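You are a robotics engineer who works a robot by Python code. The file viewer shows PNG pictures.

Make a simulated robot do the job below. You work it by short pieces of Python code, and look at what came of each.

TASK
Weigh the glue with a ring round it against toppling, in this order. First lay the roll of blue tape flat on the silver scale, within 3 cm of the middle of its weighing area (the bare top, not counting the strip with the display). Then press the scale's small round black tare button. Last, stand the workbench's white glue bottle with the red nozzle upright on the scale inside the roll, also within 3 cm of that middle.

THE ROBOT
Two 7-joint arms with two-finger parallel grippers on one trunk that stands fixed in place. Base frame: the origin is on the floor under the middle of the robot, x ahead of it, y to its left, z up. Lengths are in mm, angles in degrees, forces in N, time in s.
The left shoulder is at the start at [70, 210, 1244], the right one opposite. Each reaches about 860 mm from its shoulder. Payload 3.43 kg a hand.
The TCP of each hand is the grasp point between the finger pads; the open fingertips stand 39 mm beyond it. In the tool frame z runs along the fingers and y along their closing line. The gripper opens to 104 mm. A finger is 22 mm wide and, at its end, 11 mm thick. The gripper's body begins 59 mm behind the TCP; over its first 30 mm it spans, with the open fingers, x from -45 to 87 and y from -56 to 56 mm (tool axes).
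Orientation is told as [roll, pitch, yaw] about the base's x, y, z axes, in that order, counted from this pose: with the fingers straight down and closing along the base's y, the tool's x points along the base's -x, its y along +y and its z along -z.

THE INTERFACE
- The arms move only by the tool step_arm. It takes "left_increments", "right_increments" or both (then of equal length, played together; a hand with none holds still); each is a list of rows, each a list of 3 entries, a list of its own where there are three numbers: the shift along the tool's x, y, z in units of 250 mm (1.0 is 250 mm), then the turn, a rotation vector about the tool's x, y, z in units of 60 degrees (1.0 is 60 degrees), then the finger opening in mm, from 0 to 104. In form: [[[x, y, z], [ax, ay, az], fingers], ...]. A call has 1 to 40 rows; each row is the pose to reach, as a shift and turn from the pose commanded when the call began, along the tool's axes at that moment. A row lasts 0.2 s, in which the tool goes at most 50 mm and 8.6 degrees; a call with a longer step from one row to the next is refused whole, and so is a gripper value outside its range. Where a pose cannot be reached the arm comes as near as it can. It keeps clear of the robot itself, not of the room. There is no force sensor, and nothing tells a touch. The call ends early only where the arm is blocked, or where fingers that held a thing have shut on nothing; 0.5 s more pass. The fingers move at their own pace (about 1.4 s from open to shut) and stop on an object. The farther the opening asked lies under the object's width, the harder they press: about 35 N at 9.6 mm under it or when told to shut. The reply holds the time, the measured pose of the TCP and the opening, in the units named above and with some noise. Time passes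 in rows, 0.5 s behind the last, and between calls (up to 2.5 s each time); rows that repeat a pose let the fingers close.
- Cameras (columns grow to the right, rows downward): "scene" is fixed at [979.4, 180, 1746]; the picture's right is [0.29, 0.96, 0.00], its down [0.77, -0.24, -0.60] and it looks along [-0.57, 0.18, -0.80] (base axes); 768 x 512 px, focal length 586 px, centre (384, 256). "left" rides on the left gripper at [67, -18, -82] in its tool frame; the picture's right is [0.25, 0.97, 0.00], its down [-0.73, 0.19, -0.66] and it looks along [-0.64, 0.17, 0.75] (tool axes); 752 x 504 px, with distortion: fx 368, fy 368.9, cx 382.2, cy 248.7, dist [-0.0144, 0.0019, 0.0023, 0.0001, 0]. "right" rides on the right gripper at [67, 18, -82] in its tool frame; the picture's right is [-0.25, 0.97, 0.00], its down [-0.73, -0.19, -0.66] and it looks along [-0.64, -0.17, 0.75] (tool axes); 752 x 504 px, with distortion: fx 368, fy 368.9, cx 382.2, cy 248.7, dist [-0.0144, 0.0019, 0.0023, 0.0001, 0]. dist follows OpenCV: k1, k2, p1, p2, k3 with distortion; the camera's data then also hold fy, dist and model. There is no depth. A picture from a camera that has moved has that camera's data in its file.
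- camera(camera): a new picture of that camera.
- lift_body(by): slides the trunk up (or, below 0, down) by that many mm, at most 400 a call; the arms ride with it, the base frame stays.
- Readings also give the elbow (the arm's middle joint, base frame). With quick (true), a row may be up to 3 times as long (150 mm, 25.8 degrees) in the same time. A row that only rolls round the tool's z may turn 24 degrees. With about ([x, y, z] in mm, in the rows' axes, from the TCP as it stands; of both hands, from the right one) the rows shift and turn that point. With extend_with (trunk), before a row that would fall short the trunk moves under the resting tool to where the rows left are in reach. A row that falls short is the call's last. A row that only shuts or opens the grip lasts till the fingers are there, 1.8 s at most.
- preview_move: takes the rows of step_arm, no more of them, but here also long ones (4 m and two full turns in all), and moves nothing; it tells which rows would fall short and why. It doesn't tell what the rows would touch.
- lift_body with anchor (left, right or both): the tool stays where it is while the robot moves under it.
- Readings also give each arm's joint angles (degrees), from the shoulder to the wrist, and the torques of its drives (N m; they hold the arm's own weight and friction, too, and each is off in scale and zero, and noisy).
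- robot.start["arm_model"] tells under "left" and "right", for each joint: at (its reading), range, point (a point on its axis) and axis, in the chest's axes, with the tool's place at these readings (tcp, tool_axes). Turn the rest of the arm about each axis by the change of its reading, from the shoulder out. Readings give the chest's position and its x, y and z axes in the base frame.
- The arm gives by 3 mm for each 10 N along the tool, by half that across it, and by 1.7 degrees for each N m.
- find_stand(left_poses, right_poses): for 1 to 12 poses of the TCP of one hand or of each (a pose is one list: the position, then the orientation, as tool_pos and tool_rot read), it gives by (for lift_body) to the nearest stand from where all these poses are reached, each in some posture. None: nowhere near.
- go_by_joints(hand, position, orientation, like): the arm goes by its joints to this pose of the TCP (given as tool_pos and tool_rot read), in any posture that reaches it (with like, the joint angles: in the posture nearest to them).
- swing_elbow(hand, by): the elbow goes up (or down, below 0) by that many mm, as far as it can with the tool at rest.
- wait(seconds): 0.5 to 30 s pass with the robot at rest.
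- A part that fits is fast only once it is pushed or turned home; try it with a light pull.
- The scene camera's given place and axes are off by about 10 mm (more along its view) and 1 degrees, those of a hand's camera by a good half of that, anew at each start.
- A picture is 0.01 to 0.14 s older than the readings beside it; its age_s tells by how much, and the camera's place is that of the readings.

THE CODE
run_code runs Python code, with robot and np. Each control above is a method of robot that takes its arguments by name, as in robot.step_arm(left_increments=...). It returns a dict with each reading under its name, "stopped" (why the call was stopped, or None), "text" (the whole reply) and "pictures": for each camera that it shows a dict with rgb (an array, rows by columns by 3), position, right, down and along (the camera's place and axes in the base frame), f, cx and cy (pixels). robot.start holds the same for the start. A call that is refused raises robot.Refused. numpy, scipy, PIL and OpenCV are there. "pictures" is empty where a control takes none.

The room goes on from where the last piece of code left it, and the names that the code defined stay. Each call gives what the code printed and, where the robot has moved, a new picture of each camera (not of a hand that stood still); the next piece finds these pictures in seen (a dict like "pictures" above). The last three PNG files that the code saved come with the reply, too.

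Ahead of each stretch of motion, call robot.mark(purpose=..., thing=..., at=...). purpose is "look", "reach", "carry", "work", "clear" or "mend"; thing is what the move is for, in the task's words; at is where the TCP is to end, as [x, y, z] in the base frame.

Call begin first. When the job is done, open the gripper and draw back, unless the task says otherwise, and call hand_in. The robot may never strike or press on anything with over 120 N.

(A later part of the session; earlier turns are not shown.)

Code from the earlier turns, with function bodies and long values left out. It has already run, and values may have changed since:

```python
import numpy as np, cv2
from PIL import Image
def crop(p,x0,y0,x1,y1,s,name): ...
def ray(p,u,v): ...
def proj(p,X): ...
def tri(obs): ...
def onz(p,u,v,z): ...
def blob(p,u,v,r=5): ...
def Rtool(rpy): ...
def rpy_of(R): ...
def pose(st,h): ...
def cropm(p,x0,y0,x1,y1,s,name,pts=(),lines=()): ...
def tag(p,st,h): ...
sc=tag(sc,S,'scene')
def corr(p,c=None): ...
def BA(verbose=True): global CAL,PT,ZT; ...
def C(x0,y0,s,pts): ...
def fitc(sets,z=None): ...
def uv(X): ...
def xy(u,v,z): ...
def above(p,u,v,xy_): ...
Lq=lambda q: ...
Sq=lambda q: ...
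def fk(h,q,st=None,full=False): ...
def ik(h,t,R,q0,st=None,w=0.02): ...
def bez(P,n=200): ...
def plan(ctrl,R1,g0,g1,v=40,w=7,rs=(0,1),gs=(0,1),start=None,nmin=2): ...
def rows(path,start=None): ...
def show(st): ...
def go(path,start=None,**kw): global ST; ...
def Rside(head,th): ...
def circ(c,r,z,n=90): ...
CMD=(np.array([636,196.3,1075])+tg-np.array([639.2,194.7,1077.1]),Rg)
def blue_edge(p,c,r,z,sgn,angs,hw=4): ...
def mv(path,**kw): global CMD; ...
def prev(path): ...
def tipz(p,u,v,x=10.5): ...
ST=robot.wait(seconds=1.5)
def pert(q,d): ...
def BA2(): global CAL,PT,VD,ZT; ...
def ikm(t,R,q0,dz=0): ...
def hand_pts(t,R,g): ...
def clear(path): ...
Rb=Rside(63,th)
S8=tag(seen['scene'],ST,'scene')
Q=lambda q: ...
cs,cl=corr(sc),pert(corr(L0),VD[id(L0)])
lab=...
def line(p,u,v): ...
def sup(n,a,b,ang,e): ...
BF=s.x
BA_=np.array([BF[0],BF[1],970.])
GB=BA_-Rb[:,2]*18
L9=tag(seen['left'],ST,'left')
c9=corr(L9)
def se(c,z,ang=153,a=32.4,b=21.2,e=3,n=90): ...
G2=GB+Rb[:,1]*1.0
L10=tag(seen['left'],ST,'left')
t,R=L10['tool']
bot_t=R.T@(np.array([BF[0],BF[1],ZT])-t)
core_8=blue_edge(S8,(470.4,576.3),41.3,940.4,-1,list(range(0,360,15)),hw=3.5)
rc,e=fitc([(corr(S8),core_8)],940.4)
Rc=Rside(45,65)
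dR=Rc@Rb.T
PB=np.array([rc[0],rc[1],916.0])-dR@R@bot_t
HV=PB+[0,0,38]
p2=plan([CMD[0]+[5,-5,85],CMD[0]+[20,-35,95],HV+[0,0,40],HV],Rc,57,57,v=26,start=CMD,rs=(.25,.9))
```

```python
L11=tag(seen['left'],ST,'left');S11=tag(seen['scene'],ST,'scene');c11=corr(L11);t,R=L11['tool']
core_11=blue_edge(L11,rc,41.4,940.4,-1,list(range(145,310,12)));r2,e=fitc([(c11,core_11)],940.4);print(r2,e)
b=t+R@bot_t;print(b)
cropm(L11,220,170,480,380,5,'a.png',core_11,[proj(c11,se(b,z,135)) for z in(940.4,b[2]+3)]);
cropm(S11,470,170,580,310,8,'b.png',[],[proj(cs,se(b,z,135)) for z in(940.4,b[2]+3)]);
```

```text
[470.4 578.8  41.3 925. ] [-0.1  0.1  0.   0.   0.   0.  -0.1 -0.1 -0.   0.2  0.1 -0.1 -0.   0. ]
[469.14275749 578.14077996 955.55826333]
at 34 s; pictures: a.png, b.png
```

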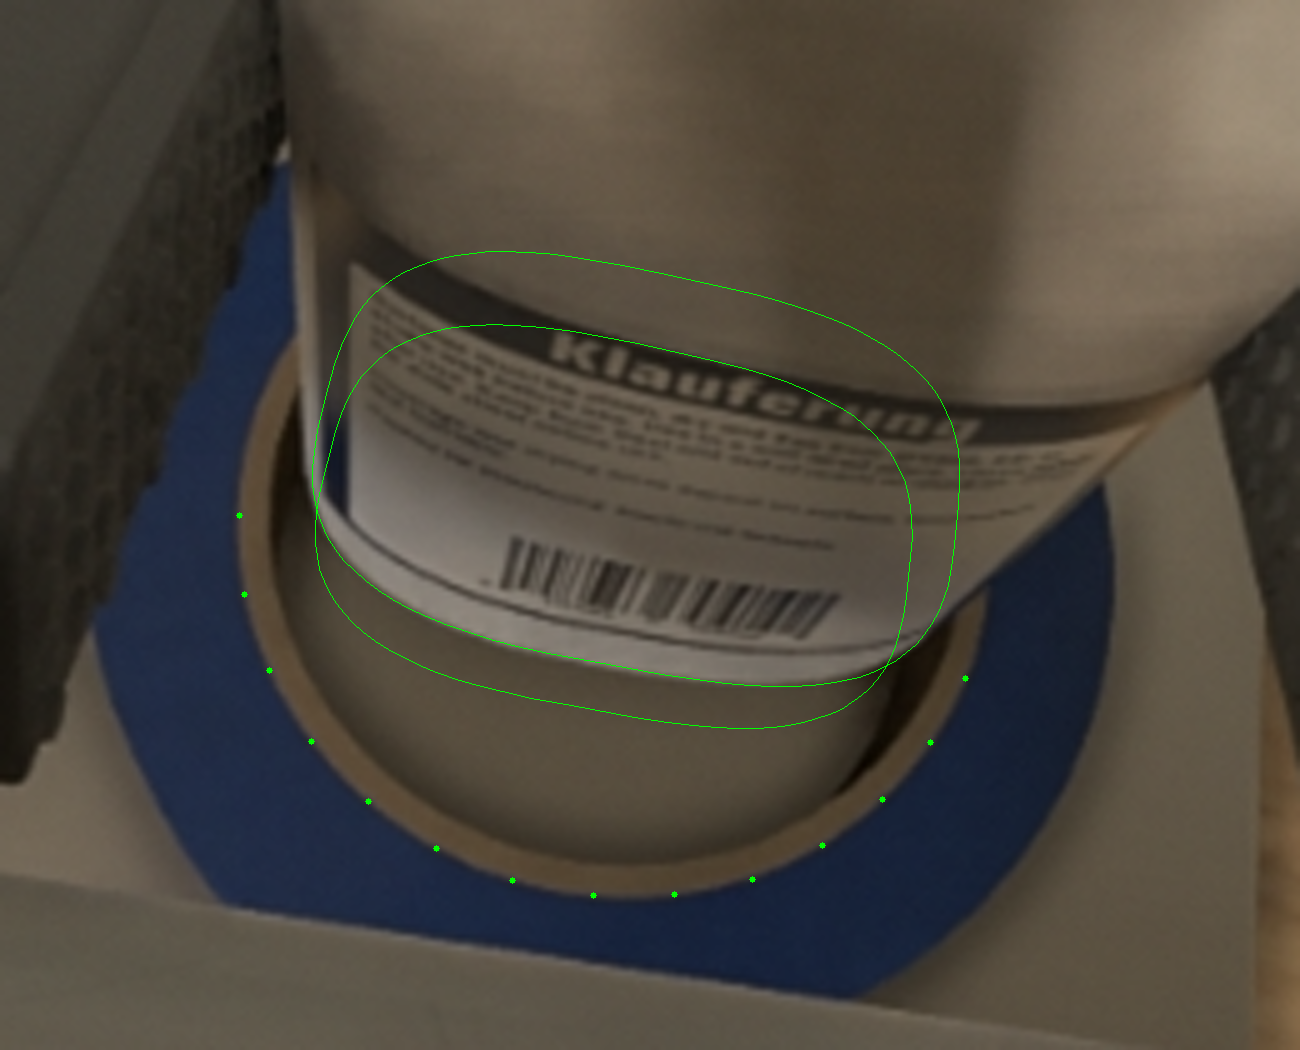

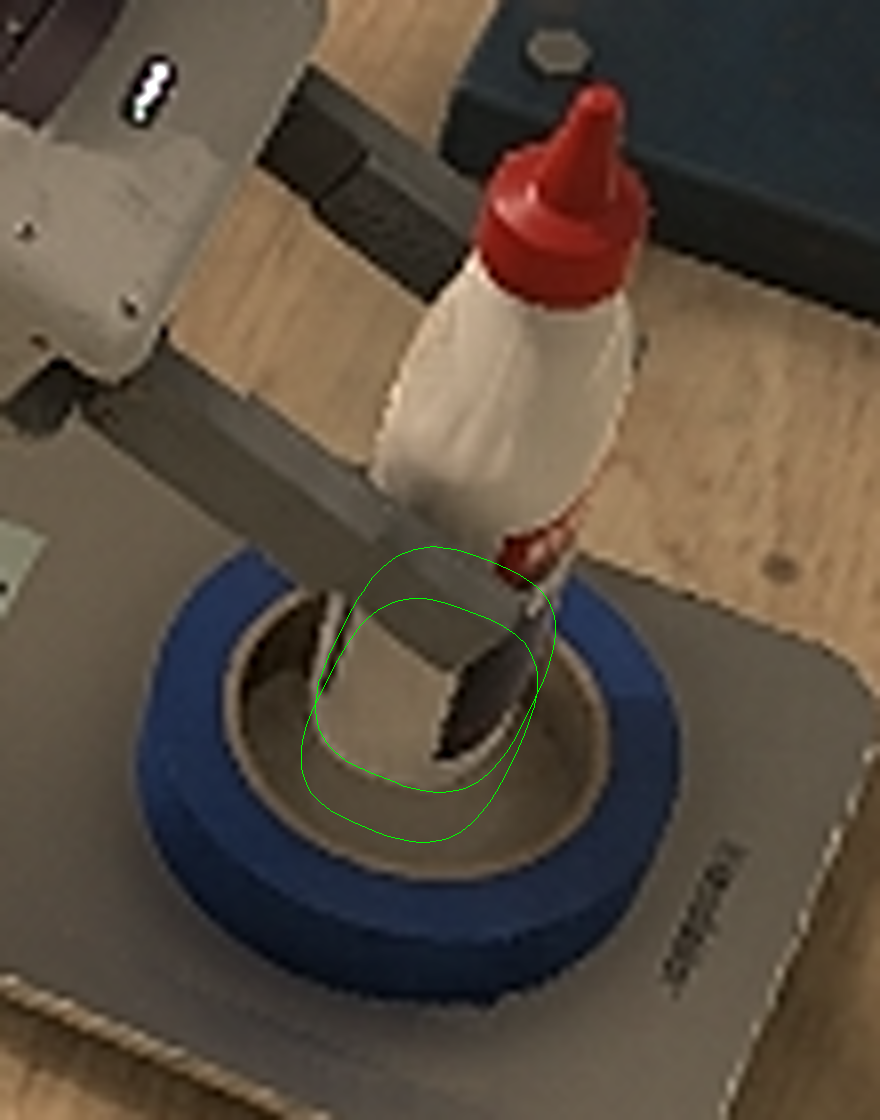

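```python
PB=CMD[0]+[0.9,0.2,-40.2]
robot.mark(purpose='carry',thing='white glue bottle',at=PB.round(1).tolist())
mv(plan([PB],Rc,57,57,v=11,start=CMD));
```

```text
stopped None
time 35.8
left_tool_pos [459.8, 565.2, 997.1]
left_tool_rot [-0.6, 65.2, -135.4]
left_finger_gap 65.2
left_joint angles [82.7, 90.5, -115.4, 120.9, 0.2, -70.4, -67.7]
left_joint torques [8.11, 1.49, 5.96, 2.02, 1.28, -0.21, 0.02]
left_elbow [90.2, 565.7, 1230.2]
right_tool_pos [438.6, 85.8, 1250.8]
chest position [9.5, -3.8, 1244.3]
at 36 s; pictures: scene, left
```

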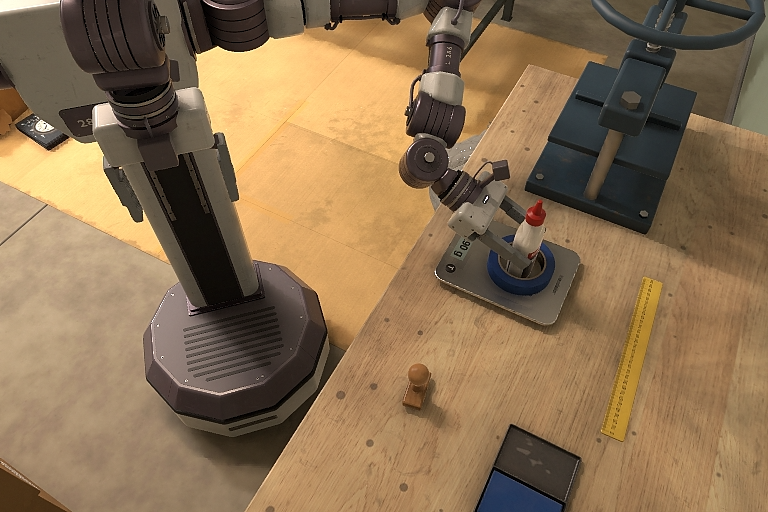

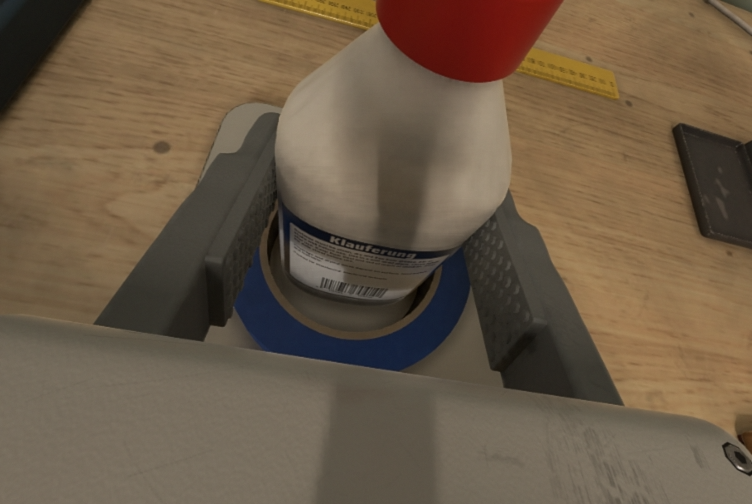

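```python
END=PB-Rc[:,2]*100+[0,0,12]
p3=[(PB,Rc,96)]+plan([PB-Rc[:,2]*60,END],Rc,96,96,v=22,start=CMD)
txt=robot.preview_move(left_increments=rows(p3,CMD))['text'];print(txt)
if 'every row' in txt:
    robot.mark(purpose='clear',thing='white glue bottle',at=END.round(1).tolist())
    mv(p3);
```

```text
every row is in reach
stopped None
time 42.5
left_tool_pos [395.3, 500.6, 1051.1]
left_tool_rot [-0.1, 65.1, -134.8]
left_finger_gap 96.3
left_joint angles [72.6, 97.2, -105.4, 142.2, 11.0, -85.1, -79.6]
left_joint torques [5.63, 4.2, 5.29, 2.94, 1.19, -0.08, 0.01]
left_elbow [51.9, 566.5, 1240.3]
right_tool_pos [438.8, 85.8, 1250.6]
chest position [9.8, -3.7, 1246.1]
at 42 s; pictures: scene, left
```

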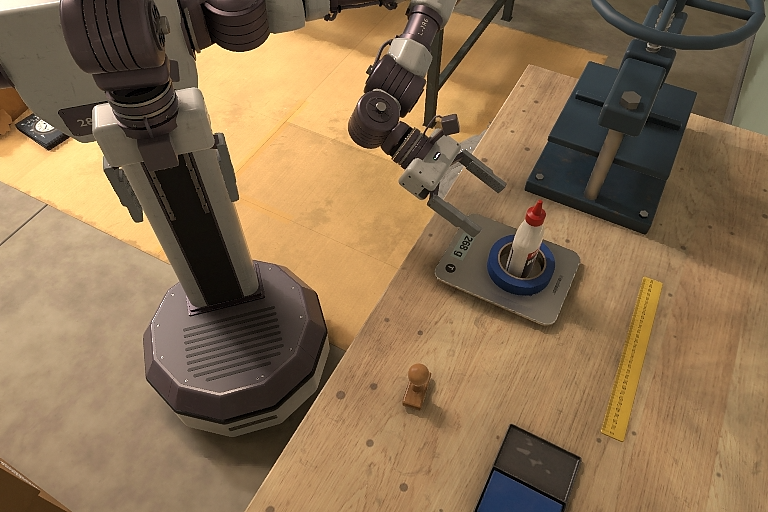

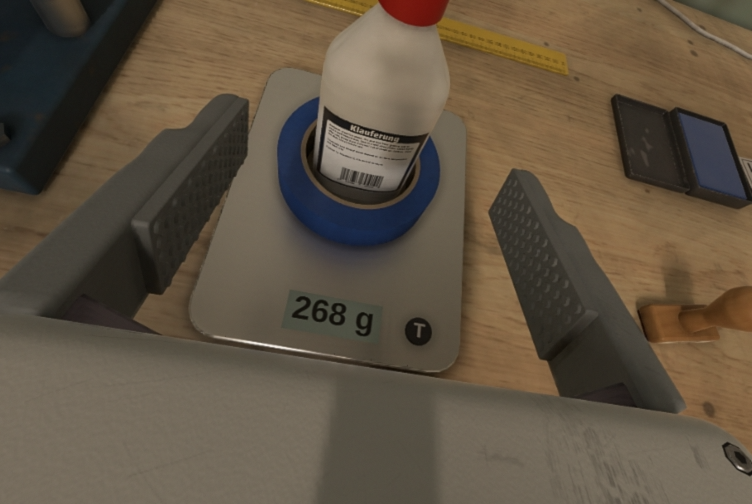

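```python
L12=tag(seen['left'],ST,'left');S12=tag(seen['scene'],ST,'scene');c12=corr(L12)
ed={n:uv(onz(c12,*q,916)) for n,q in dict(l=(206,260),r=(463,260),far1=(300,69),far2=(450,111),disp1=(290,290),disp2=(382,308)).items()};print(ed)
mid=xy(((ed['disp1'][0]+ed['disp2'][0])/2+7+(ed['far1'][0]+ed['far2'][0])/2)/2,(ed['l'][1]+ed['r'][1])/2,916)
r3,e=fitc([(c12,blue_edge(L12,r2,41.4,940.4,-1,list(range(135,316,12))))],940.4)
nz=onz(cs,540.5,201,916+174.4)
print('mid',mid.round(1),'roll',r3[:2],np.linalg.norm(r3[:2]-mid[:2]).round(1),'nozzle',nz.round(1),np.linalg.norm(nz[:2]-mid[:2]).round(1))
crop(S12,400,150,640,340,5,'a.png')
Image.fromarray(np.clip(abs(S12['rgb'].astype(int)-sc['rgb'])*3,0,255).astype('uint8')).save('b.png')
```

```text
{'l': array([655.7, 158.6, 916. ]), 'r': array([691.5,  -8.6, 916. ]), 'far1': array([830.2, 138.5, 916. ]), 'far2': array([829.6,   7.7, 916. ]), 'disp1': array([646.7, 105.5, 916. ]), 'disp2': array([646. ,  46.2, 916. ])}
mid [471.4 577.4 916. ] roll [469.3 579.4] 2.9 nozzle [ 470.1  577.5 1090.4] 1.3
at 42 s; pictures: a.png, b.png
```

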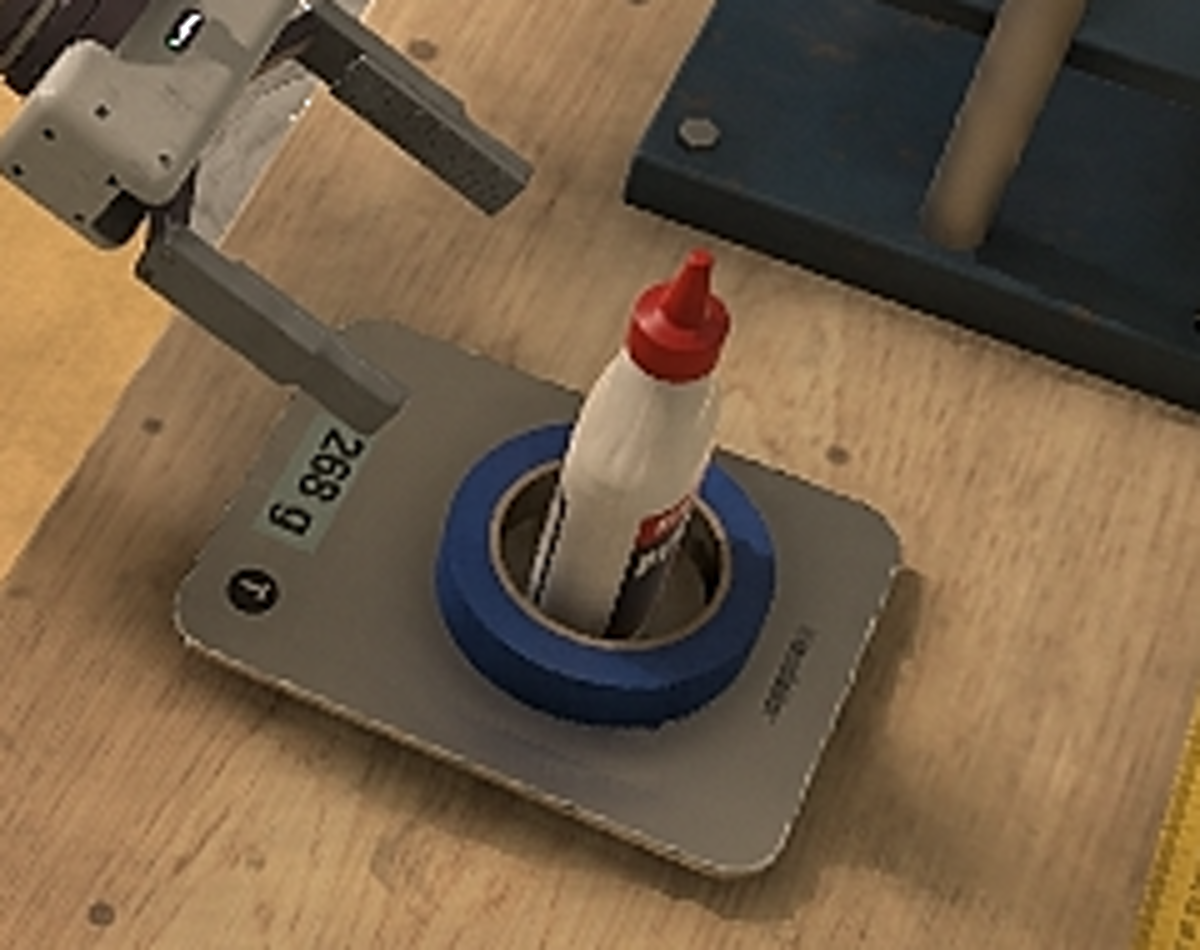

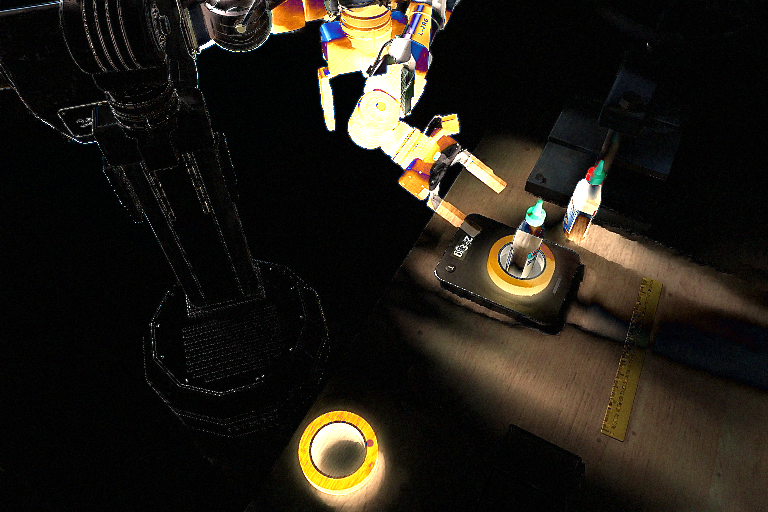

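Request:
hand_in()

```text
Handed in.
```

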